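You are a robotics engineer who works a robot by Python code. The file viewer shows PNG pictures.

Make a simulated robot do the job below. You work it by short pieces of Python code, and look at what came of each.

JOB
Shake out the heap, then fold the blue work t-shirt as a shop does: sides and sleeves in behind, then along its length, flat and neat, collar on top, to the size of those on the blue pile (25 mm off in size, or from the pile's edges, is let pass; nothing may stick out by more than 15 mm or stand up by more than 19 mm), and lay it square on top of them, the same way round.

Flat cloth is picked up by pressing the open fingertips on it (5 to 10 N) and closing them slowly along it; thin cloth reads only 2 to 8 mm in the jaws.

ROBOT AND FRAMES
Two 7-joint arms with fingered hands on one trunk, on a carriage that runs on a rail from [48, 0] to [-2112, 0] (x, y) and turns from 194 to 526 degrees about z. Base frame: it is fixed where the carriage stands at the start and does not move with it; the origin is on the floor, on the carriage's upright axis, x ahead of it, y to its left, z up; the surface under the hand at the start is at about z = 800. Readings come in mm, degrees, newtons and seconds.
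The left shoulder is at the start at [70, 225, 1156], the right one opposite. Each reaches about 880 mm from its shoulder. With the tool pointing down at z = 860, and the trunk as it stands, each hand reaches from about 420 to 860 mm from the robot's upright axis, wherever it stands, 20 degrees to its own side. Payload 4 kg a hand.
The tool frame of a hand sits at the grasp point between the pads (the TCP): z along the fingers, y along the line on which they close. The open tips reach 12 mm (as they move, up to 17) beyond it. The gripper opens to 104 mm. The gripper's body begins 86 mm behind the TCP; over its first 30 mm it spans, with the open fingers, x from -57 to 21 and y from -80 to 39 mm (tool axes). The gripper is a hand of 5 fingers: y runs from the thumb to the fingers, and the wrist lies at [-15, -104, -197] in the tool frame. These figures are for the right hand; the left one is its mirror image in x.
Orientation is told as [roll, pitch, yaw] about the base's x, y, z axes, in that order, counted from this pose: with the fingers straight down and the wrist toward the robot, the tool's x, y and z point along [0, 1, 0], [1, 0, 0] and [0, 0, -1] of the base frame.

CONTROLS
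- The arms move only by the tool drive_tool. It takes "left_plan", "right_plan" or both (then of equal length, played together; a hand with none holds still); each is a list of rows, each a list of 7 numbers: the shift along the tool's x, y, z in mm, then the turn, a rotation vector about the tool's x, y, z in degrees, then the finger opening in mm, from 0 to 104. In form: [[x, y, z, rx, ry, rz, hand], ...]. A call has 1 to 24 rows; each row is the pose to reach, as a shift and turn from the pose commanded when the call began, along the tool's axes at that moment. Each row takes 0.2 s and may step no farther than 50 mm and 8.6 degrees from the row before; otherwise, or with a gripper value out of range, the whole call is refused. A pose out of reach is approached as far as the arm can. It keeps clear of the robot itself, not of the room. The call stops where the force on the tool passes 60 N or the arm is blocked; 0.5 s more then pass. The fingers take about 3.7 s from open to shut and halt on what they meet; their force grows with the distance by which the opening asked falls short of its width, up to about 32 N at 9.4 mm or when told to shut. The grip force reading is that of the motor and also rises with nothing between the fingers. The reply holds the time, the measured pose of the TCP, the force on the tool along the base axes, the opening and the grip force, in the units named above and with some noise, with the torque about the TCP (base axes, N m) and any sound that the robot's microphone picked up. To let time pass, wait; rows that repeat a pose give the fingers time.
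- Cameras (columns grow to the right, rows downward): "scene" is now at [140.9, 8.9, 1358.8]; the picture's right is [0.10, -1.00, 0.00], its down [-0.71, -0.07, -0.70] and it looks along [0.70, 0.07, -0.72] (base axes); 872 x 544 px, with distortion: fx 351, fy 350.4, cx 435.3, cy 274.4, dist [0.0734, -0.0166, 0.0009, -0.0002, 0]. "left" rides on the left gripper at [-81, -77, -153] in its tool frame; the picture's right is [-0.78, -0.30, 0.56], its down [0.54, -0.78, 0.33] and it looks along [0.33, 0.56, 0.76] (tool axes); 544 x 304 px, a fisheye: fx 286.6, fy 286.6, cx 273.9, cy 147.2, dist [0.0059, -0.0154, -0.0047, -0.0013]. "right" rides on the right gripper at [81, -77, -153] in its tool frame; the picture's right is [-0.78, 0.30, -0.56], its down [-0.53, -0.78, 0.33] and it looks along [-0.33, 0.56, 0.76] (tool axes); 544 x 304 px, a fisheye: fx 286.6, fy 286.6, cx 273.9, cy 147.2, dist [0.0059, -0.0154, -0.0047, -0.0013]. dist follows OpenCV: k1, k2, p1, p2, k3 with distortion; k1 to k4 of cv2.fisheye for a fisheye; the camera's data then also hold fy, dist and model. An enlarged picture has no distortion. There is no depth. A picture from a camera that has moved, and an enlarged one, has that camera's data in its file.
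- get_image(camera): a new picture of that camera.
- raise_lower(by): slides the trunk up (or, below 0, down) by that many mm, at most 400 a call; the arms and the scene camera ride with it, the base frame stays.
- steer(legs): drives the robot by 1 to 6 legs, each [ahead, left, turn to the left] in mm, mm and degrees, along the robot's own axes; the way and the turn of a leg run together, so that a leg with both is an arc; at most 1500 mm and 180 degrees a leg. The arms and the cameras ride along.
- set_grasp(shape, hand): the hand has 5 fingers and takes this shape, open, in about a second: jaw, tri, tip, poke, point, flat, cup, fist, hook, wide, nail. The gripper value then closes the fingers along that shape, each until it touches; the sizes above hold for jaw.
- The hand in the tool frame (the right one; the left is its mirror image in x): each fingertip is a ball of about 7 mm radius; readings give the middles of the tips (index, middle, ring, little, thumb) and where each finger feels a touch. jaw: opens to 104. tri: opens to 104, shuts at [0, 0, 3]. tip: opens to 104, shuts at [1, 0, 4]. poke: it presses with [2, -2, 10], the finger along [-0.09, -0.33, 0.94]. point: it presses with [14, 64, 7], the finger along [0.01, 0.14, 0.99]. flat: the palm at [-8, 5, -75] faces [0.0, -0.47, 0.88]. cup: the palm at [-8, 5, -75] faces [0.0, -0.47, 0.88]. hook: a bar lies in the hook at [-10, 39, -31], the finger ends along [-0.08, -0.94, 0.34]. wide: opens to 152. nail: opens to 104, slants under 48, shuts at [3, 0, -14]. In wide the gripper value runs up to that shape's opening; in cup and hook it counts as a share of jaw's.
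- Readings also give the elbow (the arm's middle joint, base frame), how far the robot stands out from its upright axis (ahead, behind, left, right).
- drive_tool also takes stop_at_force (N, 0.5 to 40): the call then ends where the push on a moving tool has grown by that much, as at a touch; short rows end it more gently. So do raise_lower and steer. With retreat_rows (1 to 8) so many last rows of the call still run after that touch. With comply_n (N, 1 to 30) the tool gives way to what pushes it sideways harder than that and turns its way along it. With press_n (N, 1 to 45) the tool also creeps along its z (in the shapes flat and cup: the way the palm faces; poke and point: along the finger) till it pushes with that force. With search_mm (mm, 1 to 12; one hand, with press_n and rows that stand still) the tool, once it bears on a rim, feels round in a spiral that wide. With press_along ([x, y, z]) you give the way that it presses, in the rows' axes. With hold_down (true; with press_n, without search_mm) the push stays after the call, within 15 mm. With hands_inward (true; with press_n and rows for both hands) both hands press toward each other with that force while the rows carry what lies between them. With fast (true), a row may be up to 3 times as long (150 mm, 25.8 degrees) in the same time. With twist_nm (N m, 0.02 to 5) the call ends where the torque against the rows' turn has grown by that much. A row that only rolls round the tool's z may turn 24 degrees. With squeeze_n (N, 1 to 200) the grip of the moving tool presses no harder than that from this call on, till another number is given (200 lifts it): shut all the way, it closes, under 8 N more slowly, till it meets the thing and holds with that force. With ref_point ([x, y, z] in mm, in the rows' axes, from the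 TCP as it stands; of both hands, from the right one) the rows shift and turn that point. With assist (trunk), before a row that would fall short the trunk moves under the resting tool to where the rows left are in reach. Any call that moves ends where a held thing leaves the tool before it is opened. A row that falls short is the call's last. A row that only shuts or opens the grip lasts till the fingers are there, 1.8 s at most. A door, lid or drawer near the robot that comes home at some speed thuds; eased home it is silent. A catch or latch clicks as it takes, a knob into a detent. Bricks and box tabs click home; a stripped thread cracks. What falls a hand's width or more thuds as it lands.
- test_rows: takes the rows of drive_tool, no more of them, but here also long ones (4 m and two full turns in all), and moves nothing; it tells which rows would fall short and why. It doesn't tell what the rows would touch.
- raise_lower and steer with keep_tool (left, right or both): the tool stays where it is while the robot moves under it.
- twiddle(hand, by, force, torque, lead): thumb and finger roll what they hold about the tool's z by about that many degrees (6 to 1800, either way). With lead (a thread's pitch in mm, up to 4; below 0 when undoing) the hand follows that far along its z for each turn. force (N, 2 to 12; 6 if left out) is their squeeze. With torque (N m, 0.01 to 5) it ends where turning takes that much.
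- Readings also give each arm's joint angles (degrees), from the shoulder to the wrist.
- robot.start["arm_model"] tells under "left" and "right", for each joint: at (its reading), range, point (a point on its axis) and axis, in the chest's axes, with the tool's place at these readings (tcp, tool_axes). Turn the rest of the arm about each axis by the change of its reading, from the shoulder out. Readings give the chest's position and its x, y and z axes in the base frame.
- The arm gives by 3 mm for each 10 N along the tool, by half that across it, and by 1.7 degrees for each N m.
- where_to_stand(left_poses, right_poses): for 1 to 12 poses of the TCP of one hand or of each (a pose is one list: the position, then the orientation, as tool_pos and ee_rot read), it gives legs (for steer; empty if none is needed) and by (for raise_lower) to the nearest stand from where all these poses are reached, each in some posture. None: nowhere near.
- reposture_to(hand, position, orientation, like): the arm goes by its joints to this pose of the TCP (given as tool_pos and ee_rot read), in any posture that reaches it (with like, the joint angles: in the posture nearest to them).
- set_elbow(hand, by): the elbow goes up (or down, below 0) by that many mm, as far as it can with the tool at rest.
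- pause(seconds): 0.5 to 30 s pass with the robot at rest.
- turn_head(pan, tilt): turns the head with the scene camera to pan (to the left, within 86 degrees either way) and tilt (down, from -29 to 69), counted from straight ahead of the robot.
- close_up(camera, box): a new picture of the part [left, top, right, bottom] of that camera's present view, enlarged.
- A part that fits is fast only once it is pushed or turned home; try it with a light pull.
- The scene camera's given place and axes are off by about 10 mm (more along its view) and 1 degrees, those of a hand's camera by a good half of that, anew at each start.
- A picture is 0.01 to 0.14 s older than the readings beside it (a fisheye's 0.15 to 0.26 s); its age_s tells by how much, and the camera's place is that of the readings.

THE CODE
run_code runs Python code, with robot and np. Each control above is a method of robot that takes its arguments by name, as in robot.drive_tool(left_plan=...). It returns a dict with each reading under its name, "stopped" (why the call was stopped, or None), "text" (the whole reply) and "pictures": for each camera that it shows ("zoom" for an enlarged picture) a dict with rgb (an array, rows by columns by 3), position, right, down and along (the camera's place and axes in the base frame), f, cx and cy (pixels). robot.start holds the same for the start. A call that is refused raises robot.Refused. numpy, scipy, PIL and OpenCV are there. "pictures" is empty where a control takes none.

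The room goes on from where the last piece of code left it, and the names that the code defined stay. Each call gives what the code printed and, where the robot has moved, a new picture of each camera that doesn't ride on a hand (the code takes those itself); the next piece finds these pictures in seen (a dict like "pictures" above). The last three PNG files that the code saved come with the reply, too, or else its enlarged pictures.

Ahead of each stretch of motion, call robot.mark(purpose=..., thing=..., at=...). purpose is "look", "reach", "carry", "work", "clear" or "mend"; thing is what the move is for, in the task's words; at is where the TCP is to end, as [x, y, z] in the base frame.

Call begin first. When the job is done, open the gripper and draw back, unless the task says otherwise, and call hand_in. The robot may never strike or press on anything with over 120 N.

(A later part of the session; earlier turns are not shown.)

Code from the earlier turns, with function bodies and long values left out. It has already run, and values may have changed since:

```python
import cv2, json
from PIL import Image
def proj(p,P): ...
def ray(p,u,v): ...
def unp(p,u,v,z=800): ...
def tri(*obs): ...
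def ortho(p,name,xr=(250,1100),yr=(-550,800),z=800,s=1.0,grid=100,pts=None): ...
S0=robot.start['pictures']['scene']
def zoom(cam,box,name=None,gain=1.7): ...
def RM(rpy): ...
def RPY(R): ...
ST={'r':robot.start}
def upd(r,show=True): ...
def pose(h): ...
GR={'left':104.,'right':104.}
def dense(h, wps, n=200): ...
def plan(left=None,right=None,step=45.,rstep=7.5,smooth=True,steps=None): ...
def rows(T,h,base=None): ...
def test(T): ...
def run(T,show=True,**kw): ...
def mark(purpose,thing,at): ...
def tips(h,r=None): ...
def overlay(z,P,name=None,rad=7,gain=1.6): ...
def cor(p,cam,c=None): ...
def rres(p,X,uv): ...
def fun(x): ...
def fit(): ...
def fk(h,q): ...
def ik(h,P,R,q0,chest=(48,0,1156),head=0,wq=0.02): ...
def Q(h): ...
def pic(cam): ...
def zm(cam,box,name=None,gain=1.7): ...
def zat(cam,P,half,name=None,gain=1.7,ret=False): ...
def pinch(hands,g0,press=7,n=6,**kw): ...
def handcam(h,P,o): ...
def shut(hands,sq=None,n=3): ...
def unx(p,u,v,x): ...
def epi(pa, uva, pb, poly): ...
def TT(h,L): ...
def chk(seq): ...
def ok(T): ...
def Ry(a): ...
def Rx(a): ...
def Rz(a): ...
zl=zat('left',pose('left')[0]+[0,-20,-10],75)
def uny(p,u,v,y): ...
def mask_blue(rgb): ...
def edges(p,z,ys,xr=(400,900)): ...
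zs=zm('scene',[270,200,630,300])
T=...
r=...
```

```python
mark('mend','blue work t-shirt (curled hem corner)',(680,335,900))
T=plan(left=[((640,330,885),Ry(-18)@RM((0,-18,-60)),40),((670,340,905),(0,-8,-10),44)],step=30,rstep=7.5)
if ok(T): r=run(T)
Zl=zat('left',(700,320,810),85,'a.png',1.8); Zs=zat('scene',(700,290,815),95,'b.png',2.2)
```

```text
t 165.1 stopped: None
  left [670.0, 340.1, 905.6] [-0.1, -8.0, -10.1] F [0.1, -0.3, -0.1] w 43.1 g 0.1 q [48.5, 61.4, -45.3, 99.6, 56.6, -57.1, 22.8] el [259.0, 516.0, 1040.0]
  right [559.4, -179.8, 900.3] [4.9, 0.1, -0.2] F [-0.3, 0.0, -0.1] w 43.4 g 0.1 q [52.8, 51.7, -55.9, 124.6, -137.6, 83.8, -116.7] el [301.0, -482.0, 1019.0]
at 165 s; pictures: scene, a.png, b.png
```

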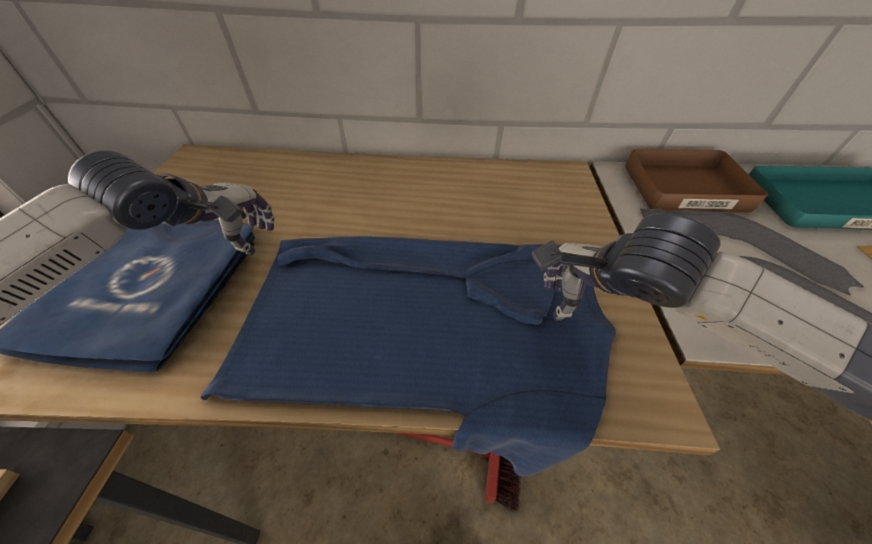

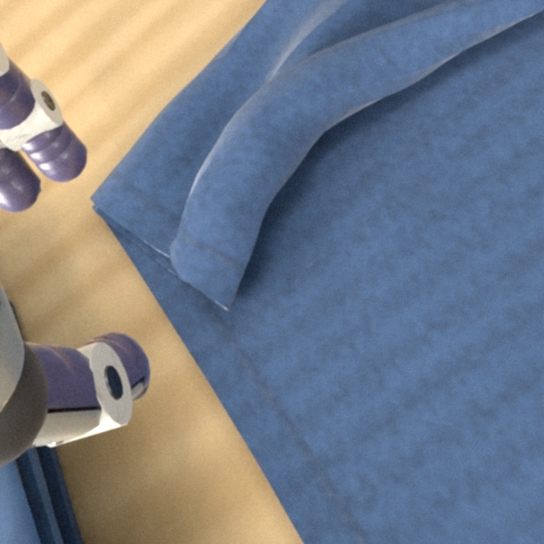

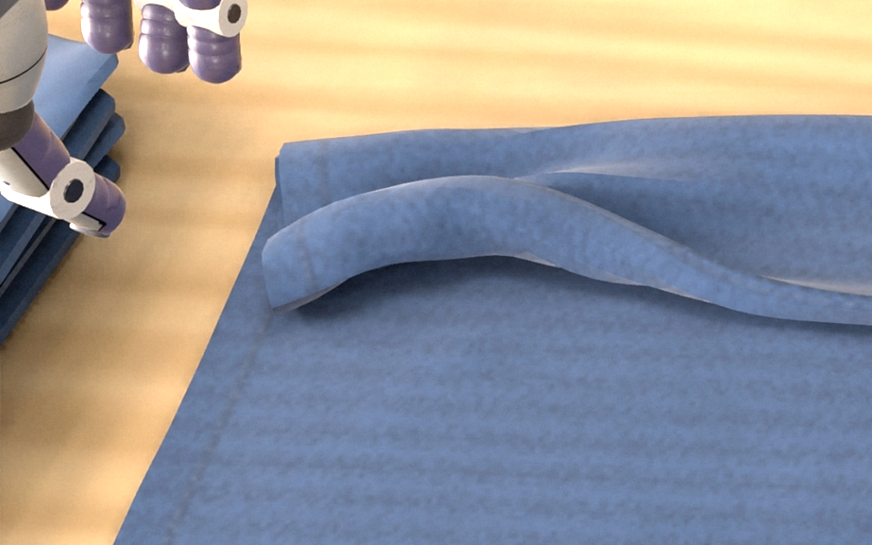

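```python
print('corner',*tri((Zl,174,250),(Zs,267,243))); print('bend',*tri((Zl,228,309),(Zs,275,310))); print('fold end',*tri((Zl,93,198),(Zs,282,147)))
ed=[(174,250),(188,200),(215,150),(245,105),(290,70),(350,38),(440,3)]
for uv in [(320,208),(400,185),(470,177),(560,192),(650,228),(760,278)]: print(uv,epi(Zs,uv,Zl,ed))
bd=[(228,309),(262,222),(325,133),(420,80),(544,12)]
for uv in [(380,270),(490,255),(640,285),(760,317)]: print('b',uv,epi(Zs,uv,Zl,bd))
print('hem edge',epi(Zs,(150,475),Zl,[(130,268),(303,543)]))
```

```text
corner [699.38 336.47 830.18] [3.3, 3.3]
bend [680.54 334.18 815.35] [0.2, 0.2]
fold end [752.57 354.57 819.99] [1.2, 1.2]
(320, 208) (array([710., 324., 833.]), np.float64(0.0))
(400, 185) (array([722., 301., 833.]), np.float64(0.3))
(470, 177) (array([730., 281., 830.]), np.float64(0.1))
(560, 192) (array([716., 246., 839.]), np.float64(0.3))
(650, 228) (array([725., 223., 815.]), np.float64(0.2))
(760, 278) (array([940., 267., 566.]), np.float64(0.1))
b (380, 270) (array([697., 304., 819.]), np.float64(0.7))
b (490, 255) (array([709., 273., 815.]), np.float64(0.4))
b (640, 285) (array([693., 218., 821.]), np.float64(0.3))
b (760, 317) (array([709., 187., 790.]), np.float64(8.3))
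hem edge (array([622., 358., 802.]), np.float64(0.6))
at 165 s; pictures: none, as the robot has not moved
```

```python
mark('mend','blue work t-shirt (stroke the rolled edge flat)',(592,292,833))
T=plan(left=[((702,296,875),(0,10,0),78),((704,292,842),None,80)],step=20,rstep=7)
if ok(T):
    r=run(T,show=False); print(tips('left').round())
    T=plan(left=[((670,292,837),None,80),((630,295,833),None,80),((590,298,833),None,80),((565,305,870),(0,5,0),70)],step=14)
    if ok(T): r=run(T)
Zl=zat('left',(680,310,810),95,'a.png',1.8); Zs=zat('scene',(700,260,815),130,'b.png',2.2)
```

```text
[[749. 286. 828.]
 [748. 302. 829.]
 [750. 320. 832.]
 [754. 335. 847.]
 [656. 291. 846.]]
t 169.8 stopped: None
  left [564.3, 305.7, 870.1] [0.2, 5.0, -0.1] F [0.2, -0.1, 0.0] w 70.6 g 0.0 q [44.2, 65.4, -48.0, 117.1, 51.4, -74.0, 45.7] el [235.0, 528.0, 1043.0]
  right [559.5, -180.0, 900.1] [4.9, 0.1, -0.2] F [-0.1, 0.0, 0.0] w 43.4 g 0.0 q [52.9, 51.7, -55.8, 124.7, -137.5, 83.9, -116.7] el [301.0, -482.0, 1018.0]
at 170 s; pictures: scene, a.png, b.png
```

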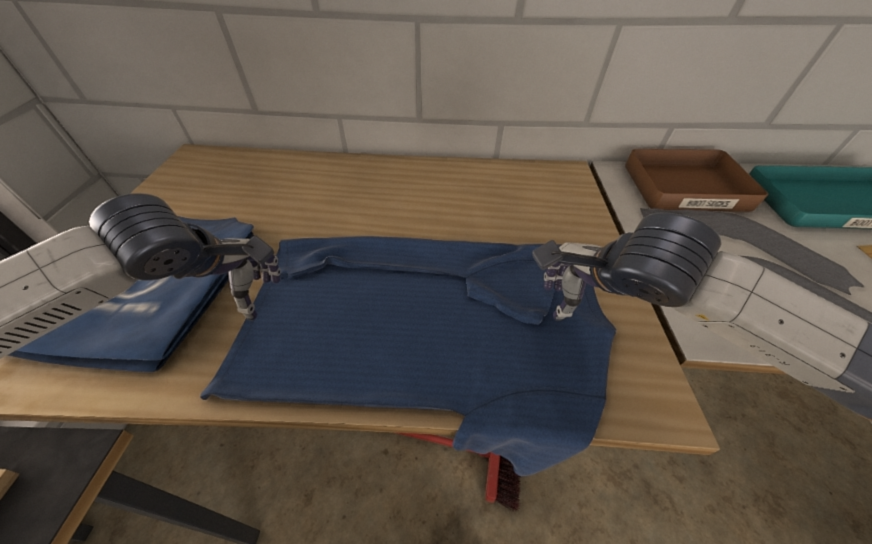

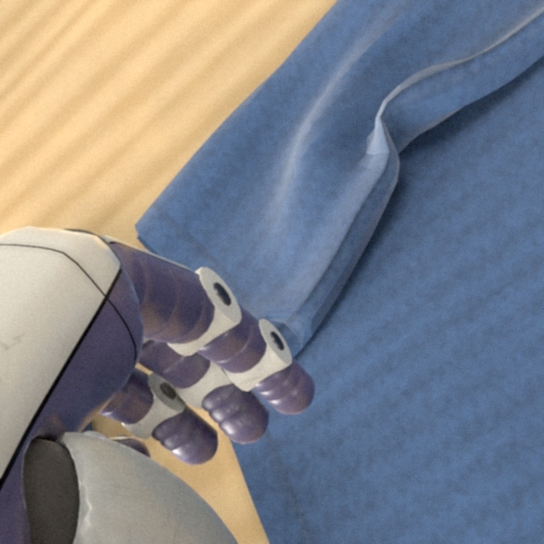

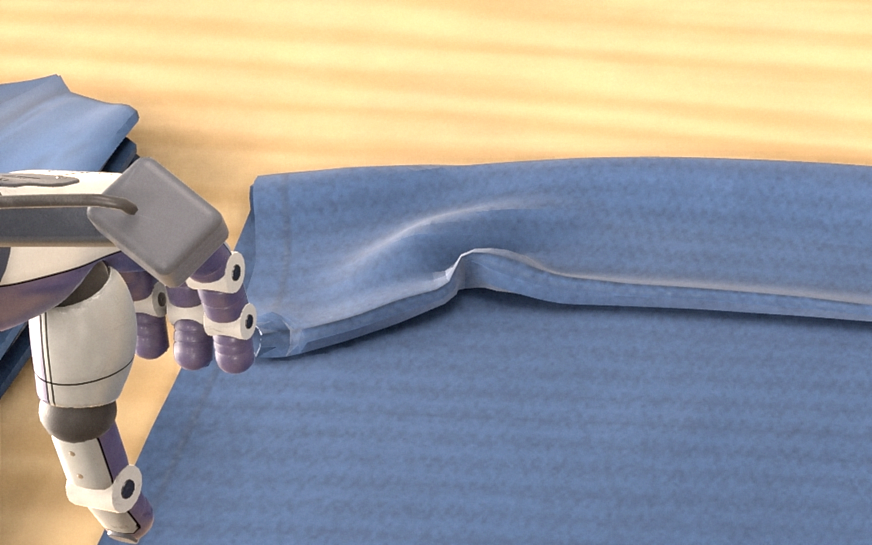

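```python
for n,uv in dict(corner=(258,355),hemflap=(255,315),e1=(300,352),e2=(440,305),kink=(470,288),e3=(570,302),e4=(860,320),foldend=(256,178)).items(): print(n,unp(Zs,*uv,806).round(),unp(Zs,*uv,815).round())
print('kink top',tri((Zs,465,253),(Zl,380,118)))
print('fold end',tri((Zs,256,178),(Zl,136,226)))
```

```text
corner [655. 326. 806.] [647. 320. 815.]
hemflap [678. 335. 806.] [670. 329. 815.]
e1 [657. 308. 806.] [650. 303. 815.]
e2 [689. 254. 806.] [681. 250. 815.]
kink [700. 243. 806.] [692. 239. 815.]
e3 [694. 196. 806.] [686. 193. 815.]
e4 [690.  64. 806.] [682.  63. 815.]
foldend [767. 365. 806.] [757. 359. 815.]
kink top (array([700.4 , 241.08, 826.43]), [1.4, 1.4])
fold end (array([746.18, 351.19, 824.83]), [0.7, 0.7])
at 170 s; pictures: none, as the robot has not moved
```

```python
mark('mend','blue work t-shirt (slide the flap corner out)',(654,332,825))
r=run(plan(left=[((628,302,850),(0,10,0),70),((635,301,829),None,70)],step=22),show=False)
P,R=pose('left')
rw=[[0,0,0,0,0,0,70.]]*5
r=upd(robot.drive_tool(left_plan=rw,press_n=2.5)); print(tips('left').round(), r.get('left_mean force'))
P,R=pose('left')
rw=[[*(R.T@(np.array([18,30,0.])*s)),0,0,0,70.] for s in (.2,.4,.6,.8,1)]
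r=upd(robot.drive_tool(left_plan=[[float(a) for a in w] for w in rw],press_n=2.5)); print(tips('left').round())
Zl=zat('left',(690,300,810),95,'a.png',1.8); Zs=zat('scene',(700,260,815),130,'b.png',2.2)
```

```text
t 173.1 stopped: None
  left [635.0, 300.9, 824.3] [-0.2, 9.6, -0.2] F [0.3, 0.1, 0.7] w 71.7 g 0.0 q [48.7, 52.0, -50.9, 96.4, 51.0, -73.9, 35.8] el [292.0, 483.0, 1008.0]
  right [559.7, -179.9, 900.1] [4.9, 0.1, -0.2] F [-0.1, -0.1, -0.2] w 43.4 g 0.0 q [52.9, 51.7, -55.9, 124.6, -137.5, 83.9, -116.7] el [302.0, -482.0, 1018.0]
[[676. 295. 814.]
 [676. 311. 814.]
 [678. 329. 817.]
 [680. 343. 829.]
 [592. 301. 828.]] [0.27, -0.11, 0.21]
t 174.7 stopped: None
  left [652.5, 330.2, 823.0] [-0.3, 9.4, -0.4] F [-0.2, -1.8, 3.0] w 69.7 g 0.0 q [49.4, 52.3, -50.0, 90.5, 53.3, -71.3, 30.0] el [293.0, 484.0, 1011.0]
  right [559.3, -180.3, 900.2] [5.0, 0.1, -0.2] F [0.2, -0.2, -0.3] w 43.4 g 0.0 q [52.9, 51.7, -55.9, 124.6, -137.5, 83.8, -116.7] el [301.0, -482.0, 1018.1]
[[693. 324. 812.]
 [693. 341. 812.]
 [695. 358. 816.]
 [697. 372. 828.]
 [609. 330. 827.]]
at 175 s; pictures: scene, a.png, b.png
```

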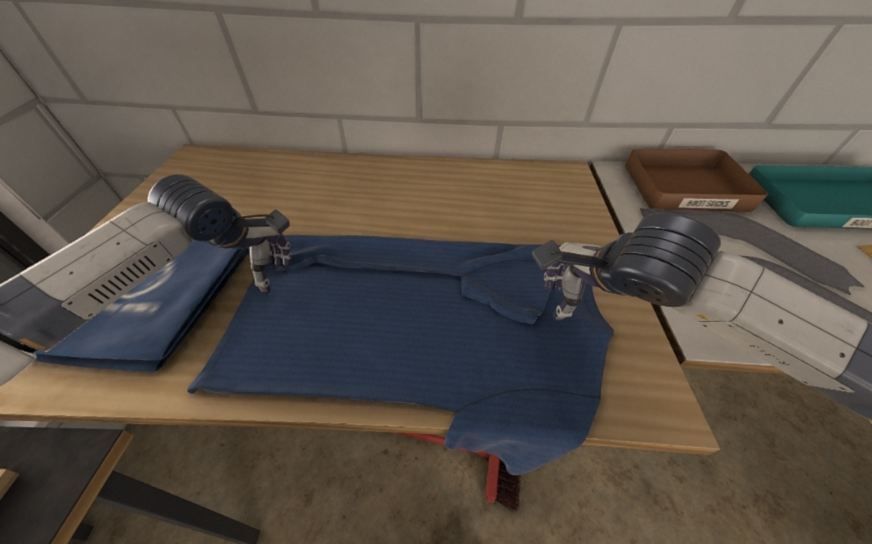

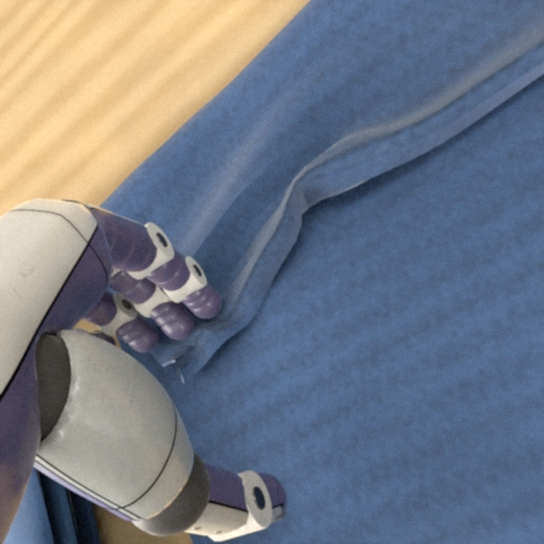

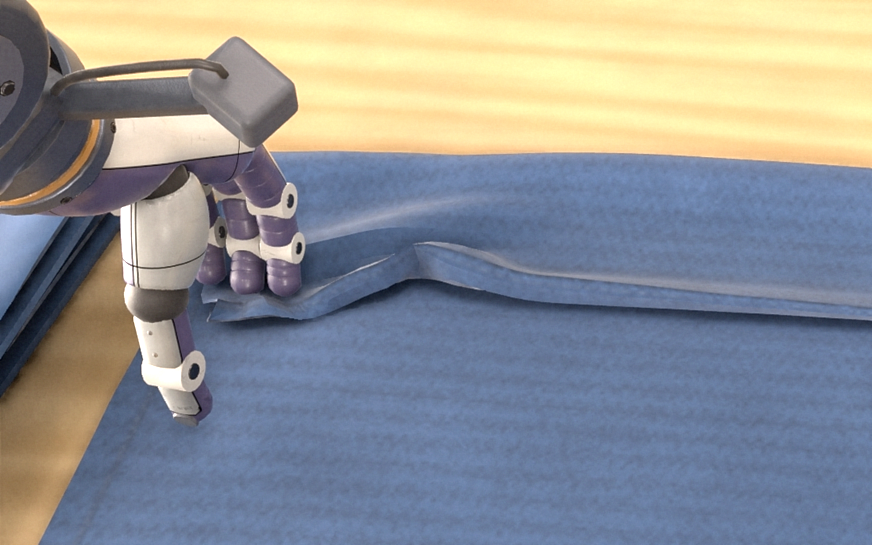

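```python
mark('clear','blue work t-shirt',(590,370,900))
r=run(plan(left=[((652,331,850),None,66),((590,370,910),(0,0,0),50)],step=25))
S1=pic('scene'); 
zs=zm('scene',[170,215,640,490]); ortho(zs,'o.png',xr=(300,850),yr=(-400,480),z=803,s=1.4,grid=50)
Zl=zat('left',(690,300,810),120,'a.png',1.8); Zs=zat('scene',(700,260,815),130,'b.png',2.2)
```

```text
t 177.0 stopped: None
  left [590.1, 370.2, 909.3] [0.2, 0.4, 0.3] F [0.2, 0.1, 0.2] w 49.8 g 0.0 q [43.7, 71.7, -42.1, 111.7, 57.6, -67.6, 36.7] el [211.0, 543.0, 1068.0]
  right [559.7, -180.1, 900.0] [5.0, 0.1, -0.2] F [0.4, -0.5, -0.3] w 43.4 g 0.0 q [52.9, 51.7, -55.8, 124.6, -137.5, 83.8, -116.7] el [301.0, -482.0, 1018.1]
at 177 s; pictures: scene, o.png, a.png, b.png
```

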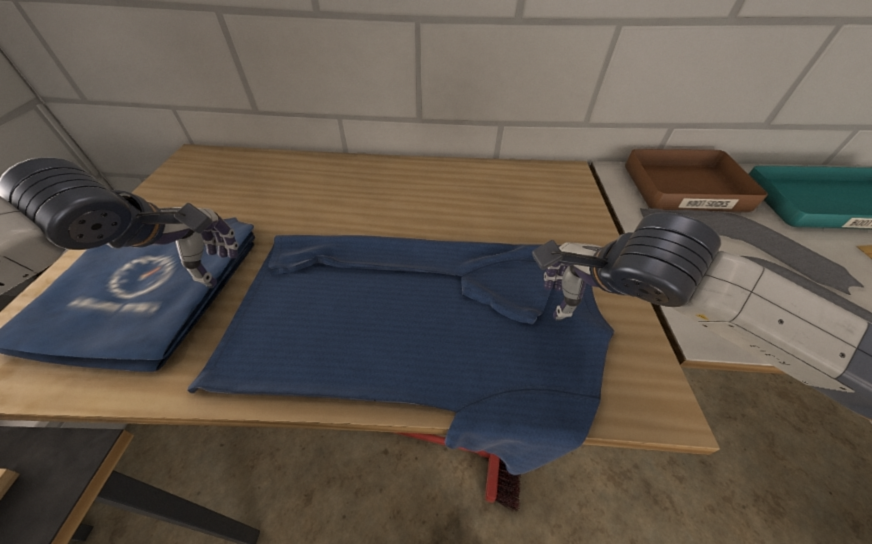

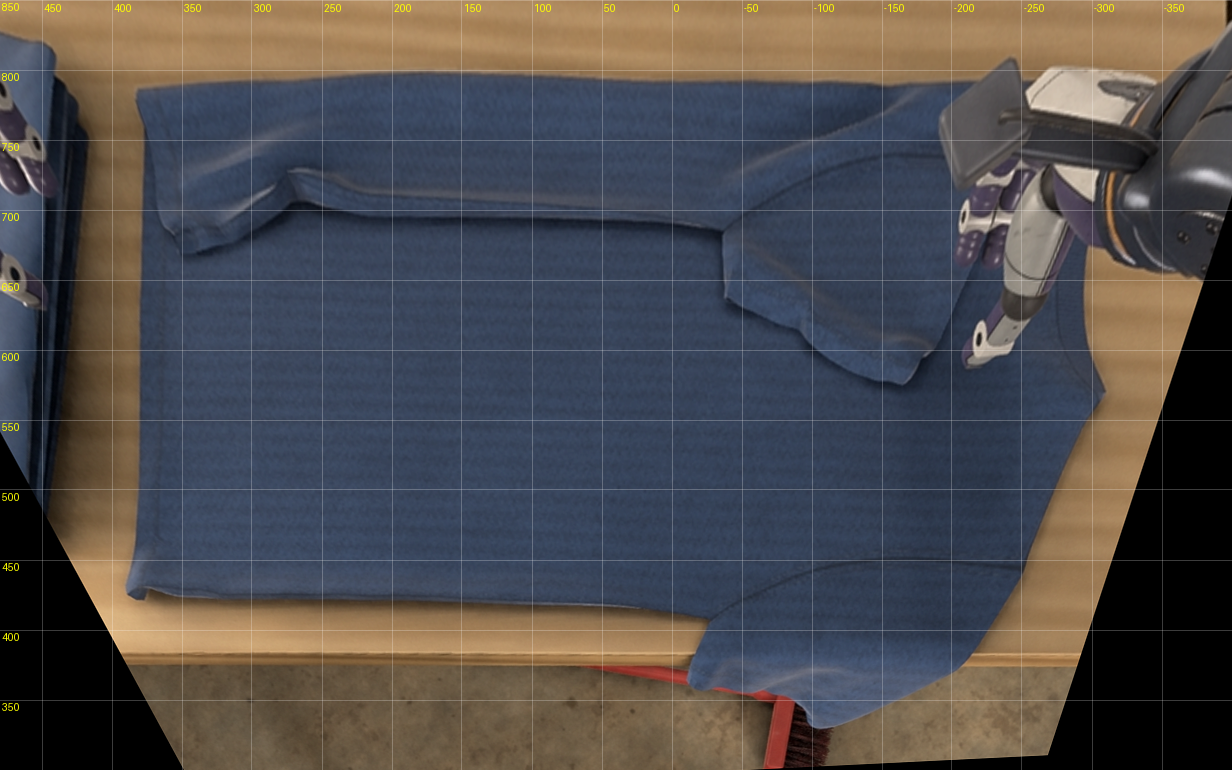

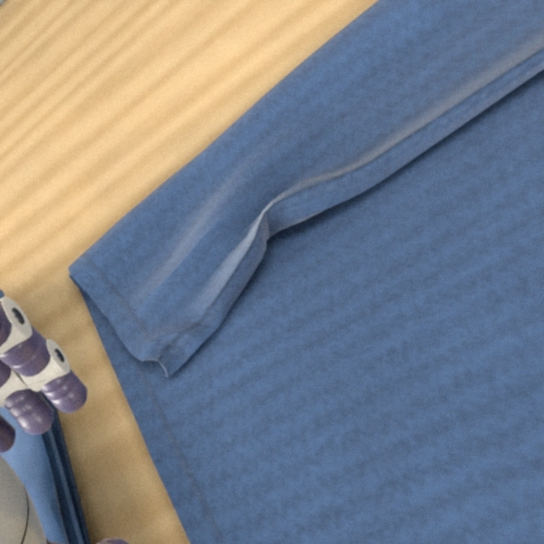

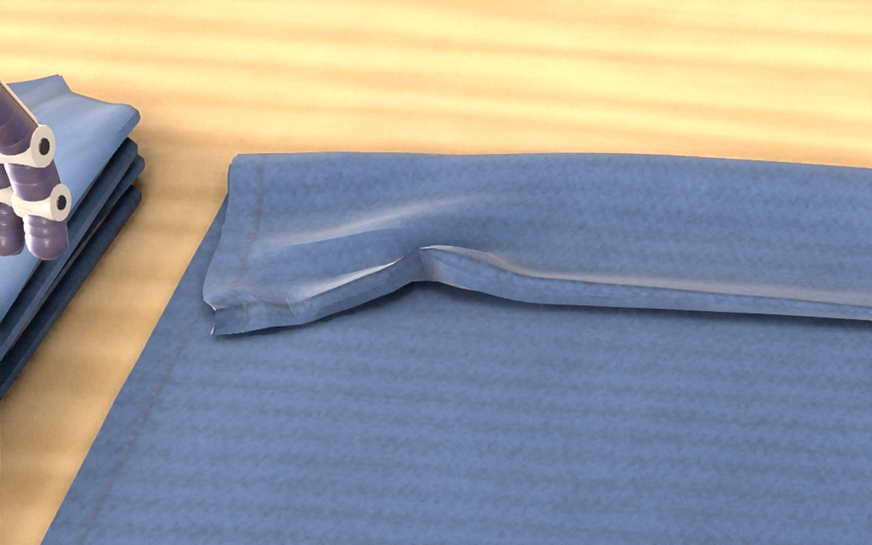

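```python
Sa=zm('scene',[435,385,615,490]); Ha=zm('scene',[170,360,250,410])
mark('reach','blue work t-shirt (near side)',(400,370,910))
r=upd(robot.steer(legs=[[-190,0,0]])); print(r['robot x, y, heading'])
Sb=zat('scene',(370,-130,780),95); Hb=zat('scene',(428,370,805),45)
def sav(z,name,g=2.2): Image.fromarray(np.clip(255*(z['rgb']/255.*g)**0.9,0,255).astype(np.uint8)).save(name)
def cat(zs,name,g=2.2,ax=0): Image.fromarray(np.clip(255*(np.concatenate([z['rgb'][:544] for z in zs],ax)/255.*g)**0.9,0,255).astype(np.uint8)).save(name)
cat([Sa,Sb],'a.png'); cat([Ha,Hb],'b.png')
Hl=zat('left',(428,360,805),60); Sr=zat('right',(370,-130,780),110); cat([Hl,Sr],'c.png',1.8,1)
```

```text
t 179.0 stopped: None
  left [394.9, 371.7, 909.3] [0.2, 0.5, 0.4] F [0.1, -0.3, 0.0] w 49.8 g 0.1 q [43.8, 71.5, -42.1, 111.6, 57.6, -67.7, 36.6] el [17.0, 544.0, 1068.0]
  right [365.8, -178.5, 900.6] [4.9, 0.1, -0.1] F [0.0, -0.3, -0.4] w 43.4 g 0.0 q [52.9, 51.7, -55.9, 124.6, -137.5, 83.9, -116.7] el [109.0, -481.0, 1018.0]
[-149.2, 1.0, -0.3]
at 179 s; pictures: scene, a.png, b.png, c.png
```

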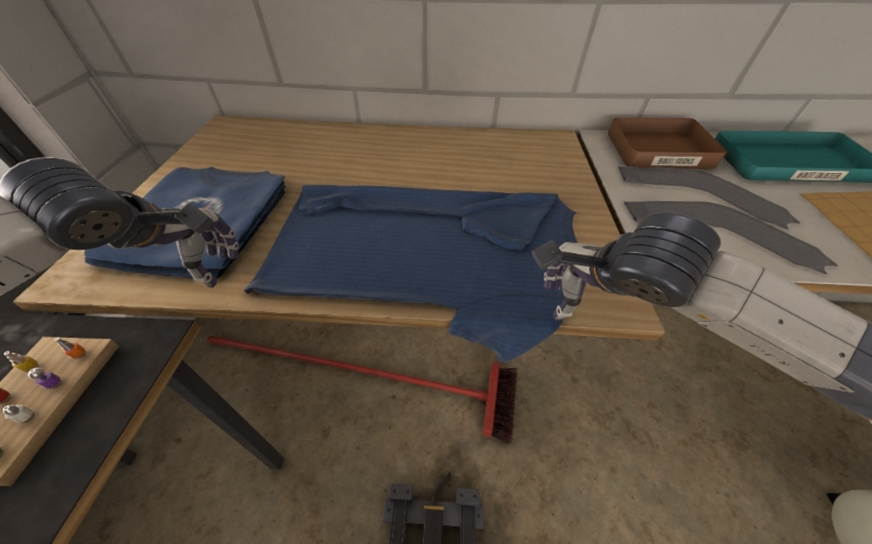

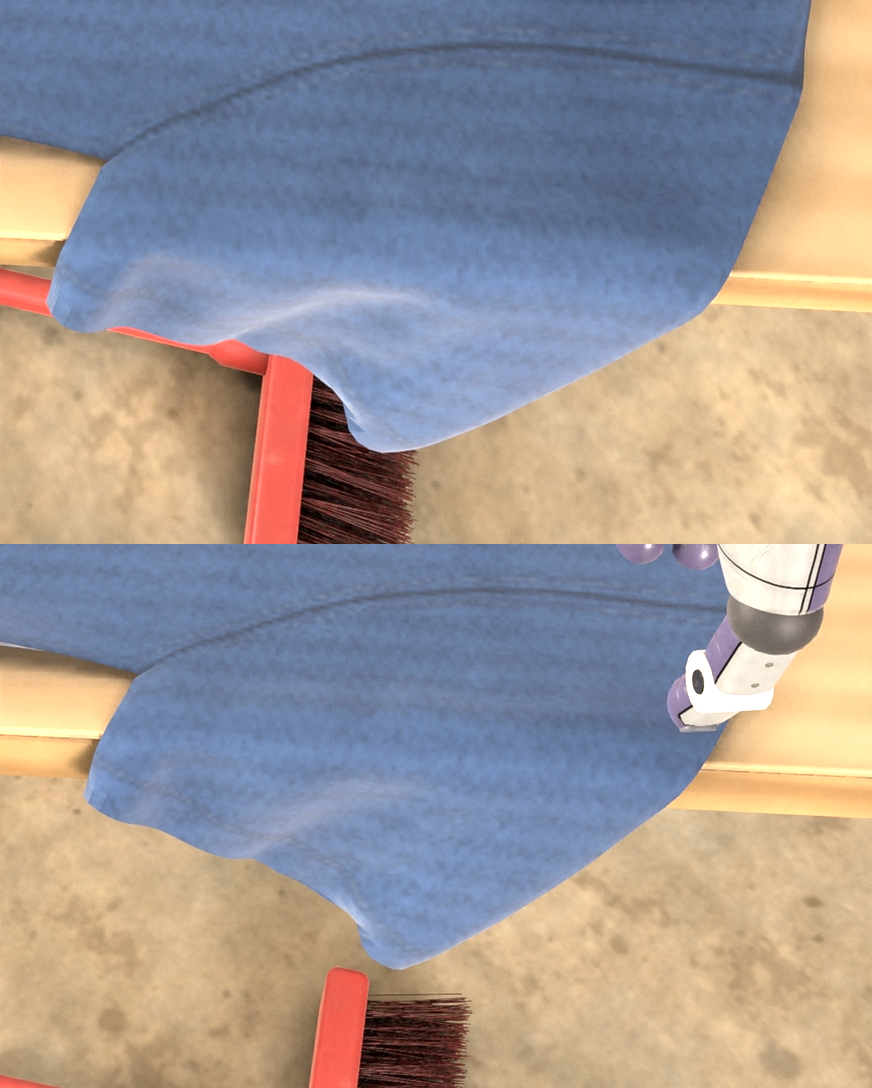

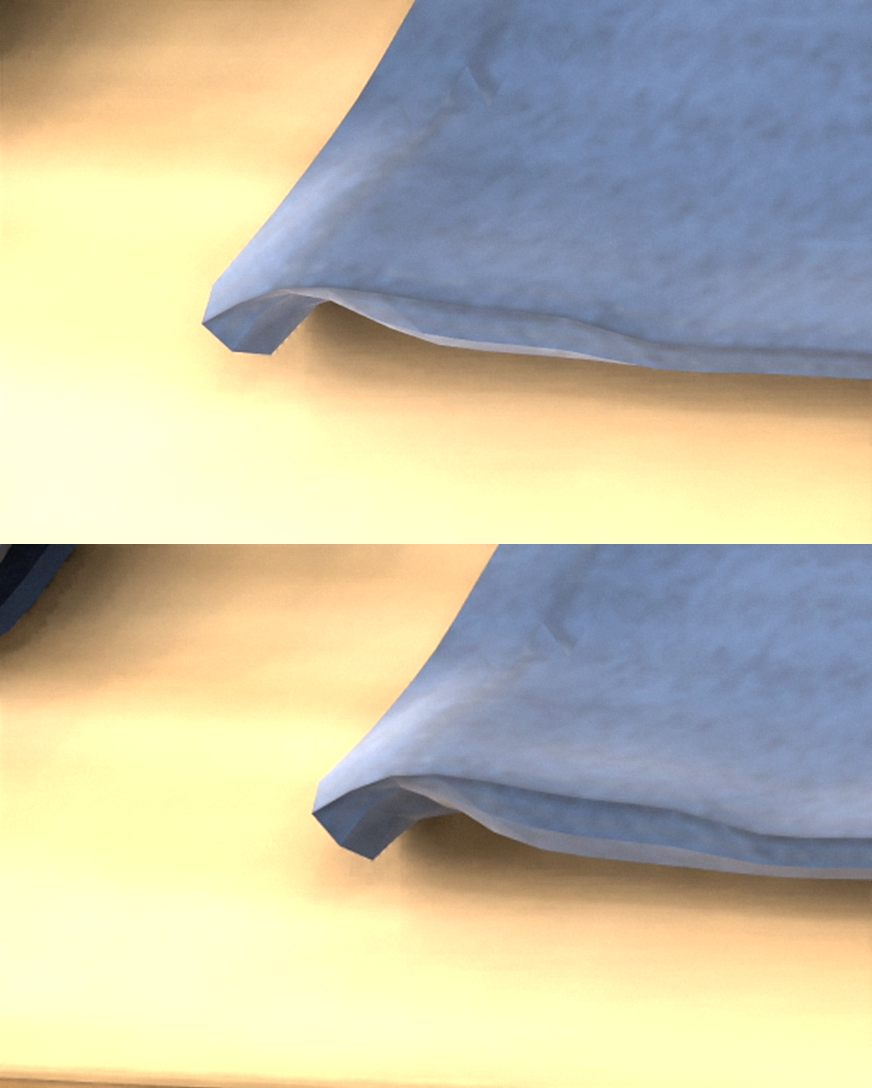

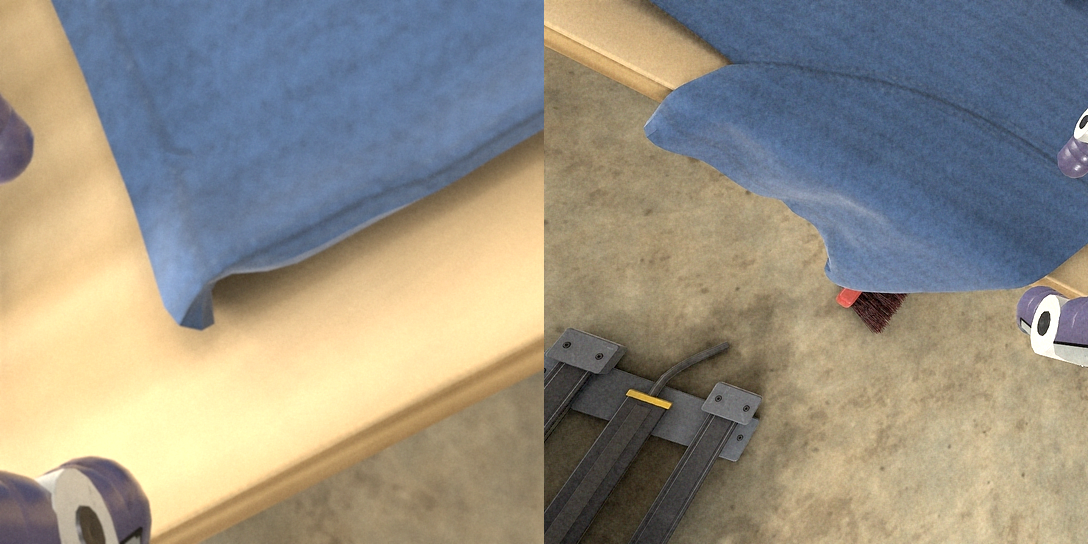

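```python
for n,a,b,c in [('cuff top',(385,452),(400,424),(291,285)),('cuff under',(50,303),(88,256),(102,130)),('mid',(268,355),(245,314),(235,198)),('sh bend',(700,315),(672,262),(478,290))]:
    print(n,*tri((Sa,*a),(Sb,*b),(Sr,*c)),tri((Sa,*a),(Sb,*b))[0].round())
for n,a,b,c in [('corner foot',(272,354),(373,315),(212,323)),('corner tip',(203,323),(313,268),(180,322)),('arch',(330,301),(462,268),(218,280)),('edge',(440,344),(545,305),(290,266))]:
    print(n,*tri((Ha,*a),(Hb,*b),(Hl,*c)))
S2=pic('scene')
print('black corner',tri((S1,133,432),(S2,202,322)),'peg',tri((cor(S0,'scene'),67,440),(S2,118,342)))
print('table corner',tri((S1,719,449),(S2,664,335)))
```

```text
cuff top [ 349.81 -124.49  713.98] [1.1, 1.3, 0.8] [ 352. -126.  709.]
cuff under [368.07 -12.6  781.97] [2.6, 0.5, 3.1] [372. -12. 776.]
mid [368.41 -74.55 753.47] [7.5, 6.8, 2.5] [365. -74. 758.]
sh bend [ 374.89 -208.86  786.83] [0.8, 2.5, 2.6] [ 376. -209.  784.]
corner foot [420.19 375.76 804.2 ] [0.6, 0.0, 0.6]
corner tip [419.17 379.08 816.37] [0.7, 0.4, 0.5]
arch [428.42 368.56 805.31] [1.8, 2.7, 1.2]
edge [423.05 352.37 804.04] [0.6, 0.7, 1.1]
black corner (array([372.51, 453.2 , 774.8 ]), [0.0, 0.0]) peg (array([312.2 , 551.81, 798.25]), [1.2, 1.2])
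table corner (array([ 389.68, -409.41,  780.3 ]), [1.0, 1.0])
at 179 s; pictures: none, as the robot has not moved
```

```python
zs=zm('scene',[230,175,600,340]); ortho(zs,'o.png',xr=(330,850),yr=(-400,480),z=803,s=1.4,grid=50)
piv=np.array([715,82.]); 
def rot2(p,a,c=piv): 
    a=np.radians(a); return c+np.array([[np.cos(a),-np.sin(a)],[np.sin(a),np.cos(a)]])@(np.array(p,float)-c)
for n,p_ in dict(hemN=(422,378),hemF=(779,381),cuff=(278,-168),neckN=(570,-308),shF=(786,-275),A=(470,325),B=(688,-250)).items(): print(n,rot2(p_,15.3).round())
chk([((-50,0,1143),0,((470,325,815),(0,0,-5)),((688,-250,815),(0,-5,-8))),
     ((-50,0,1143),0,((414,252,815),(0,0,10)),((777,-245,815),(0,-5,7))),
     ((-50,0,1143),0,((320,250,840),(0,-50,10)),((450,-260,900),(5,-20,10))),
     ((-50,0,1143),0,((368,265,795),(0,-65,10)),((368,-262,795),(0,-65,14)))])
```

```text
hemN [354. 290.]
hemF [698. 387.]
cuff [ 359. -274.]
neckN [ 678. -332.]
shF [ 878. -244.]
A [415. 252.]
B [ 777. -245.]
 l q[34, 69, -47, 114, 45, -57, 42] e0 el[108, 536, 1036] wr[367, 349, 1012] r q[60, 33, -61, 70, -146, 60, -134] e0 el[280, -394, 1002] wr[566, -248, 1002]
 l q[30, 60, -49, 130, 27, -82, 69] e0 el[125, 511, 990] wr[309, 249, 1012] r q[80, 18, -99, 29, -91, 33, -171] e6 el[343, -312, 1081] wr[651, -271, 1002]
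 l q[-2, 64, -68, 139, -70, -85, 103] e0 el[21, 523, 979] wr[102, 227, 887] r q[71, 81, -90, 132, -158, 41, -106] e0 el[89, -557, 1119] wr[293, -320, 1048]
 l q[1, 56, -68, 117, -85, -84, 118] e0 el[33, 498, 939] wr[146, 241, 784] r q[-36, 30, 0, 112, -163, -28, -171] e7 el[-139, -393, 893] wr[158, -341, 786]
at 179 s; pictures: o.png
```

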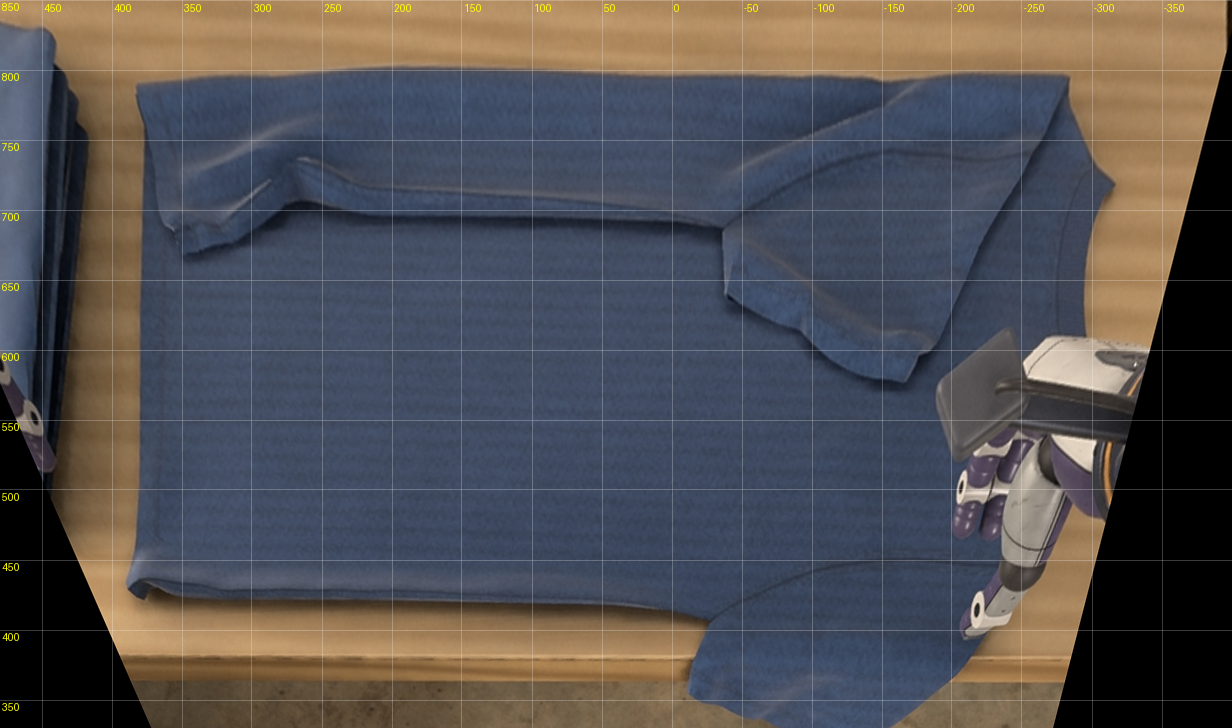

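```python
mark('reach','blue work t-shirt (turn it on the table)',(470,325,815))
r=upd(robot.steer(legs=[[135,0,0]]),False); print(r['robot x, y, heading'])
T=plan(left=[((472,325,850),(0,0,-5),20),((470,322,821),None,20)],right=[((680,-244,855),(0,-3,-8),20),((688,-247,821),None,20)],steps=[40,16])
if ok(T):
    r=run(T,show=False)
    rw=[[0,0,0,0,0,0,20.]]*6
    r=upd(robot.drive_tool(left_plan=rw,right_plan=rw,press_n=4)); print(tips('left').round(),tips('right').round())
```

```text
[-12.6, 0.3, 0.3]
t 184.2 stopped: None
  left [469.6, 322.2, 813.9] [0.0, -0.1, -5.1] F [0.5, -0.1, 3.5] w 20.7 g 0.0 q [29.1, 73.6, -47.3, 121.2, 42.3, -55.4, 47.3] el [121.0, 548.0, 1055.0]
  right [687.8, -247.1, 814.1] [0.2, -3.2, -7.9] F [-0.4, -0.1, 3.0] w 20.4 g 0.1 q [57.5, 37.3, -61.4, 79.3, -145.5, 63.6, -130.4] el [300.0, -416.0, 1002.0]
[[487. 314. 810.]
 [488. 331. 810.]
 [489. 348. 814.]
 [493. 363. 826.]
 [452. 324. 811.]] [[ 706. -243.  811.]
 [ 703. -261.  812.]
 [ 702. -277.  815.]
 [ 701. -293.  827.]
 [ 671. -245.  810.]]
at 184 s; pictures: scene
```

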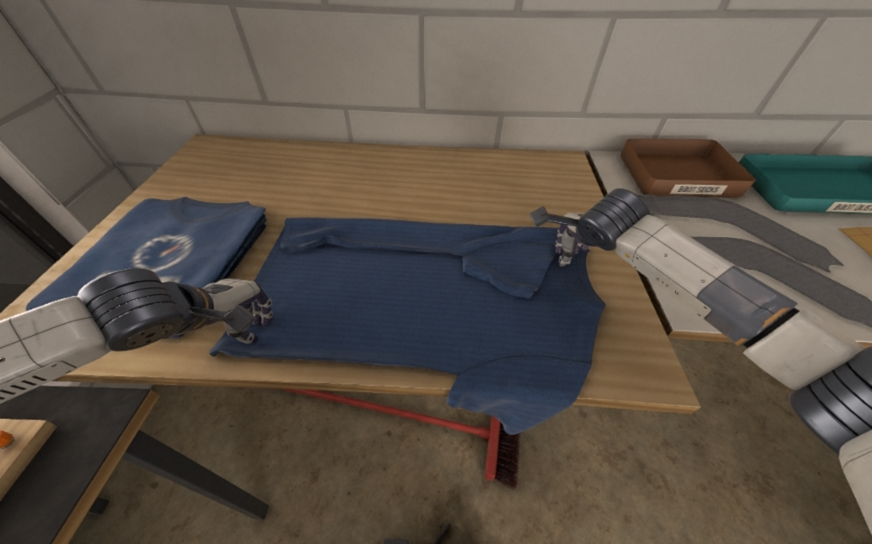

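```python
def slideT(hands,ang,c,shift=(0,0),n=10,yawfrac=1.):
    T={}
    for h in hands:
        P,R=pose(h); T[h]=[(np.r_[rot2(P[:2],ang*s,np.array(c,float))+np.array(shift)*s,P[2]],Rz(ang*s*yawfrac)@R,GR[h]) for s in np.arange(1,n+1)/n]
    return T
T=slideT(['left','right'],15.3,piv,n=10)
if ok(T):
    mark('work','blue work t-shirt (turn it on the table)',T['left'][-1][0])
    r=run(T,press_n=4)
    zs=zm('scene',[150,190,660,440]); ortho(zs,'o.png',xr=(300,950),yr=(-420,480),z=803,s=1.3,grid=50)
```

```text
t 187.3 stopped: None
  left [414.8, 249.2, 813.3] [0.0, -0.7, 10.4] F [1.4, 1.5, 6.3] w 13.4 g 1.0 q [25.6, 62.0, -49.2, 135.7, 22.4, -83.0, 73.0] el [142.0, 519.0, 994.0]
  right [775.4, -242.4, 814.1] [0.2, -2.9, 7.2] F [-1.6, 0.1, 3.2] w 15.4 g 0.8 q [66.9, 23.9, -61.6, 44.9, -125.4, 48.2, -167.6] el [354.0, -345.0, 1028.0]
at 187 s; pictures: scene, o.png
```

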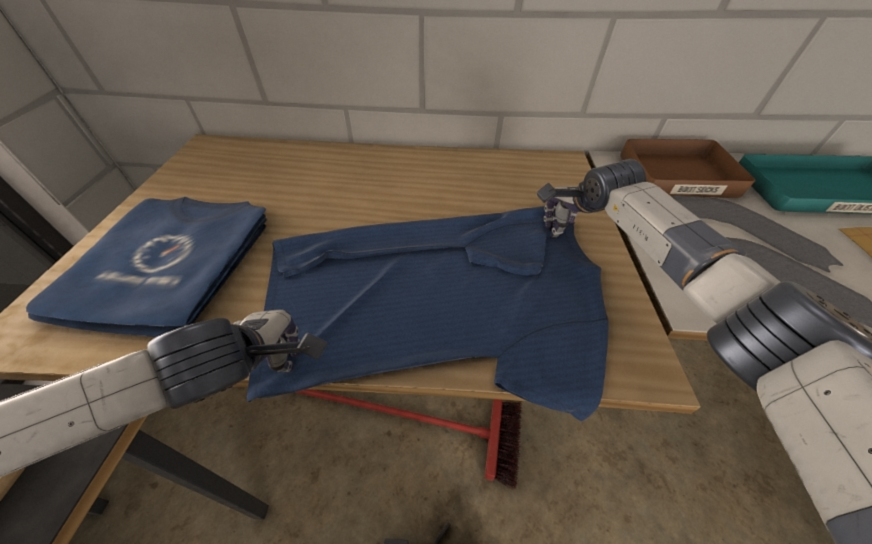

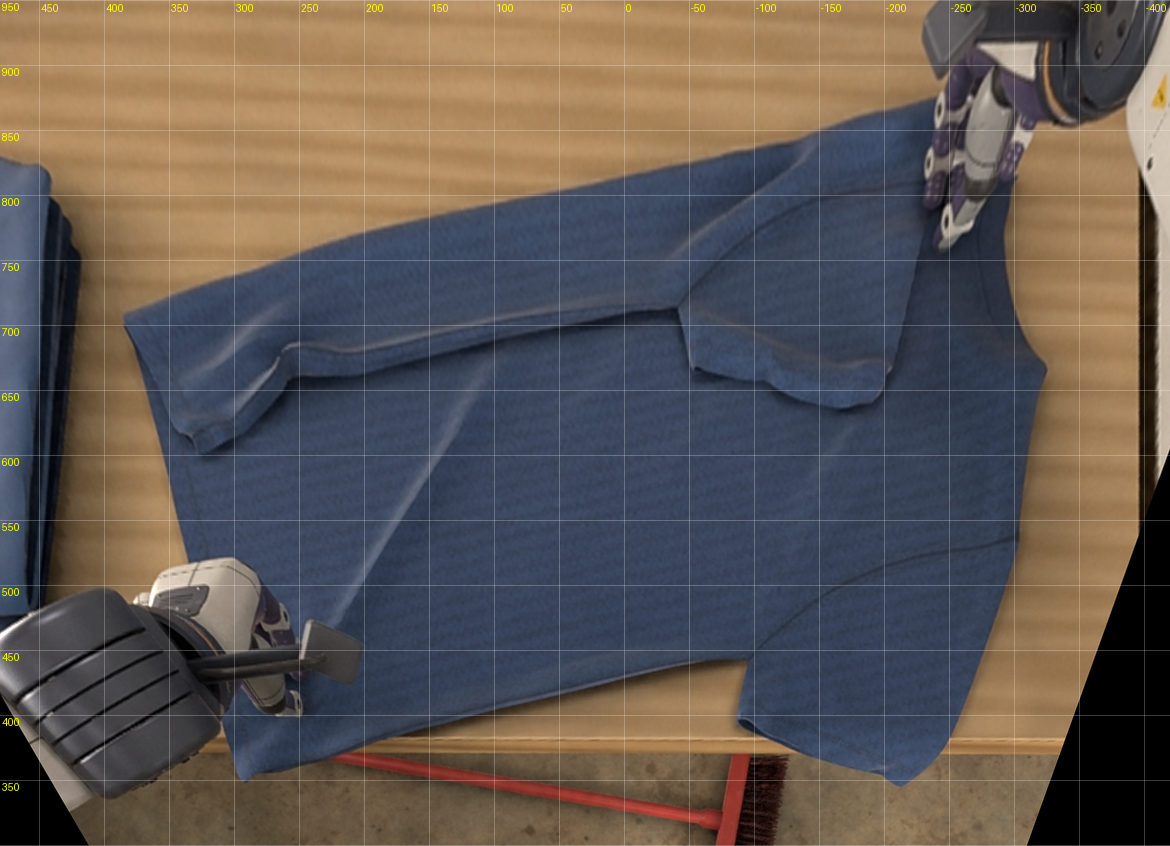

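```python
P,R=pose('left')
r=run({'left':[(P+np.array([-14,-5,0])*s,R,20.) for s in (.5,1)]},press_n=4,show=False)
mark('reach','blue work t-shirt (near hem corner and cuff)',(400,260,880))
T=plan(left=[(pose('left')[0]+[0,0,25],None,26),((440,262,880),(0,-15,5),50)],right=[(pose('right')[0]+[0,0,25],None,26),((620,-225,890),(4,-10,2),50)],steps=[25,42])
if ok(T): r=run(T)
zs=zm('scene',[150,190,660,440]); ortho(zs,'o.png',xr=(300,950),yr=(-420,480),z=803,s=1.3,grid=50)
for ch in [(-170,0,1143),(-170,0,1040),(-250,0,1040),(-120,0,960)]:
    print(ch); d=np.array(ch)-ST['r']['chest position']
    chk([(ch,0,(pose('left')[0]+d*[1,0,0],(0,-15,5)),(pose('right')[0]+d*[1,0,0],(4,-10,2))),(ch,0,((368,262,795),(0,-60,0)),((368,-205,790),(0,-60,0)))])
```

```text
t 191.0 stopped: None
  left [439.8, 261.8, 877.4] [0.1, -14.5, 4.9] F [0.2, -0.1, -0.2] w 48.4 g 0.0 q [25.2, 69.5, -44.8, 141.5, 16.0, -75.1, 72.6] el [125.0, 539.0, 1030.0]
  right [619.7, -225.4, 886.5] [3.6, -10.1, 2.0] F [0.1, -0.1, -0.3] w 47.3 g 0.1 q [55.4, 50.6, -58.7, 104.6, -142.3, 63.0, -128.7] el [252.0, -476.0, 1022.0]
(-170, 0, 1143)
 l q[25, 70, -45, 142, 15, -75, 73] e0 el[-33, 540, 1031] wr[130, 264, 1041] r q[55, 51, -59, 104, -142, 63, -129] e0 el[95, -477, 1022] wr[327, -259, 1061]
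 l q[9, 54, -55, 108, -76, -56, 122] e0 el[-57, 490, 933] wr[145, 277, 803] r q[-14, 20, -5, 106, -163, -7, -171] e39 el[-160, -338, 827] wr[155, -289, 802]
(-170, 0, 1040)
 l q[40, 68, -34, 143, 40, -88, 64] e12 el[2, 536, 945] wr[144, 267, 1045] r q[66, 50, -55, 106, -132, 74, -133] e0 el[115, -476, 957] wr[327, -259, 1061]
 l q[5, 59, -41, 124, -60, -52, 105] e15 el[-69, 510, 856] wr[145, 277, 803] r q[-13, 20, 0, 123, -163, 13, -171] e38 el[-152, -339, 723] wr[153, -288, 808]
(-250, 0, 1040)
 l q[40, 68, -34, 143, 40, -88, 64] e12 el[-78, 536, 945] wr[64, 267, 1045] r q[66, 50, -55, 106, -132, 74, -133] e0 el[35, -476, 957] wr[247, -259, 1061]
 l q[16, 50, -40, 111, -54, -42, 100] e0 el[-104, 478, 825] wr[145, 277, 803] r q[2, 20, -5, 110, -163, 13, -171] e34 el[-150, -339, 720] wr[154, -285, 805]
(-120, 0, 960)
 l q[55, 64, -29, 143, 53, -100, 61] e11 el[87, 527, 885] wr[181, 264, 1041] r q[75, 48, -52, 104, -126, 82, -136] e0 el[185, -467, 911] wr[377, -259, 1061]
 l q[-15, 53, -12, 142, -43, -46, 81] e42 el[-85, 495, 755] wr[145, 277, 803] r q[-16, 18, 7, 142, -163, 30, -171] e36 el[-120, -331, 644] wr[150, -282, 810]
at 191 s; pictures: scene, o.png
```

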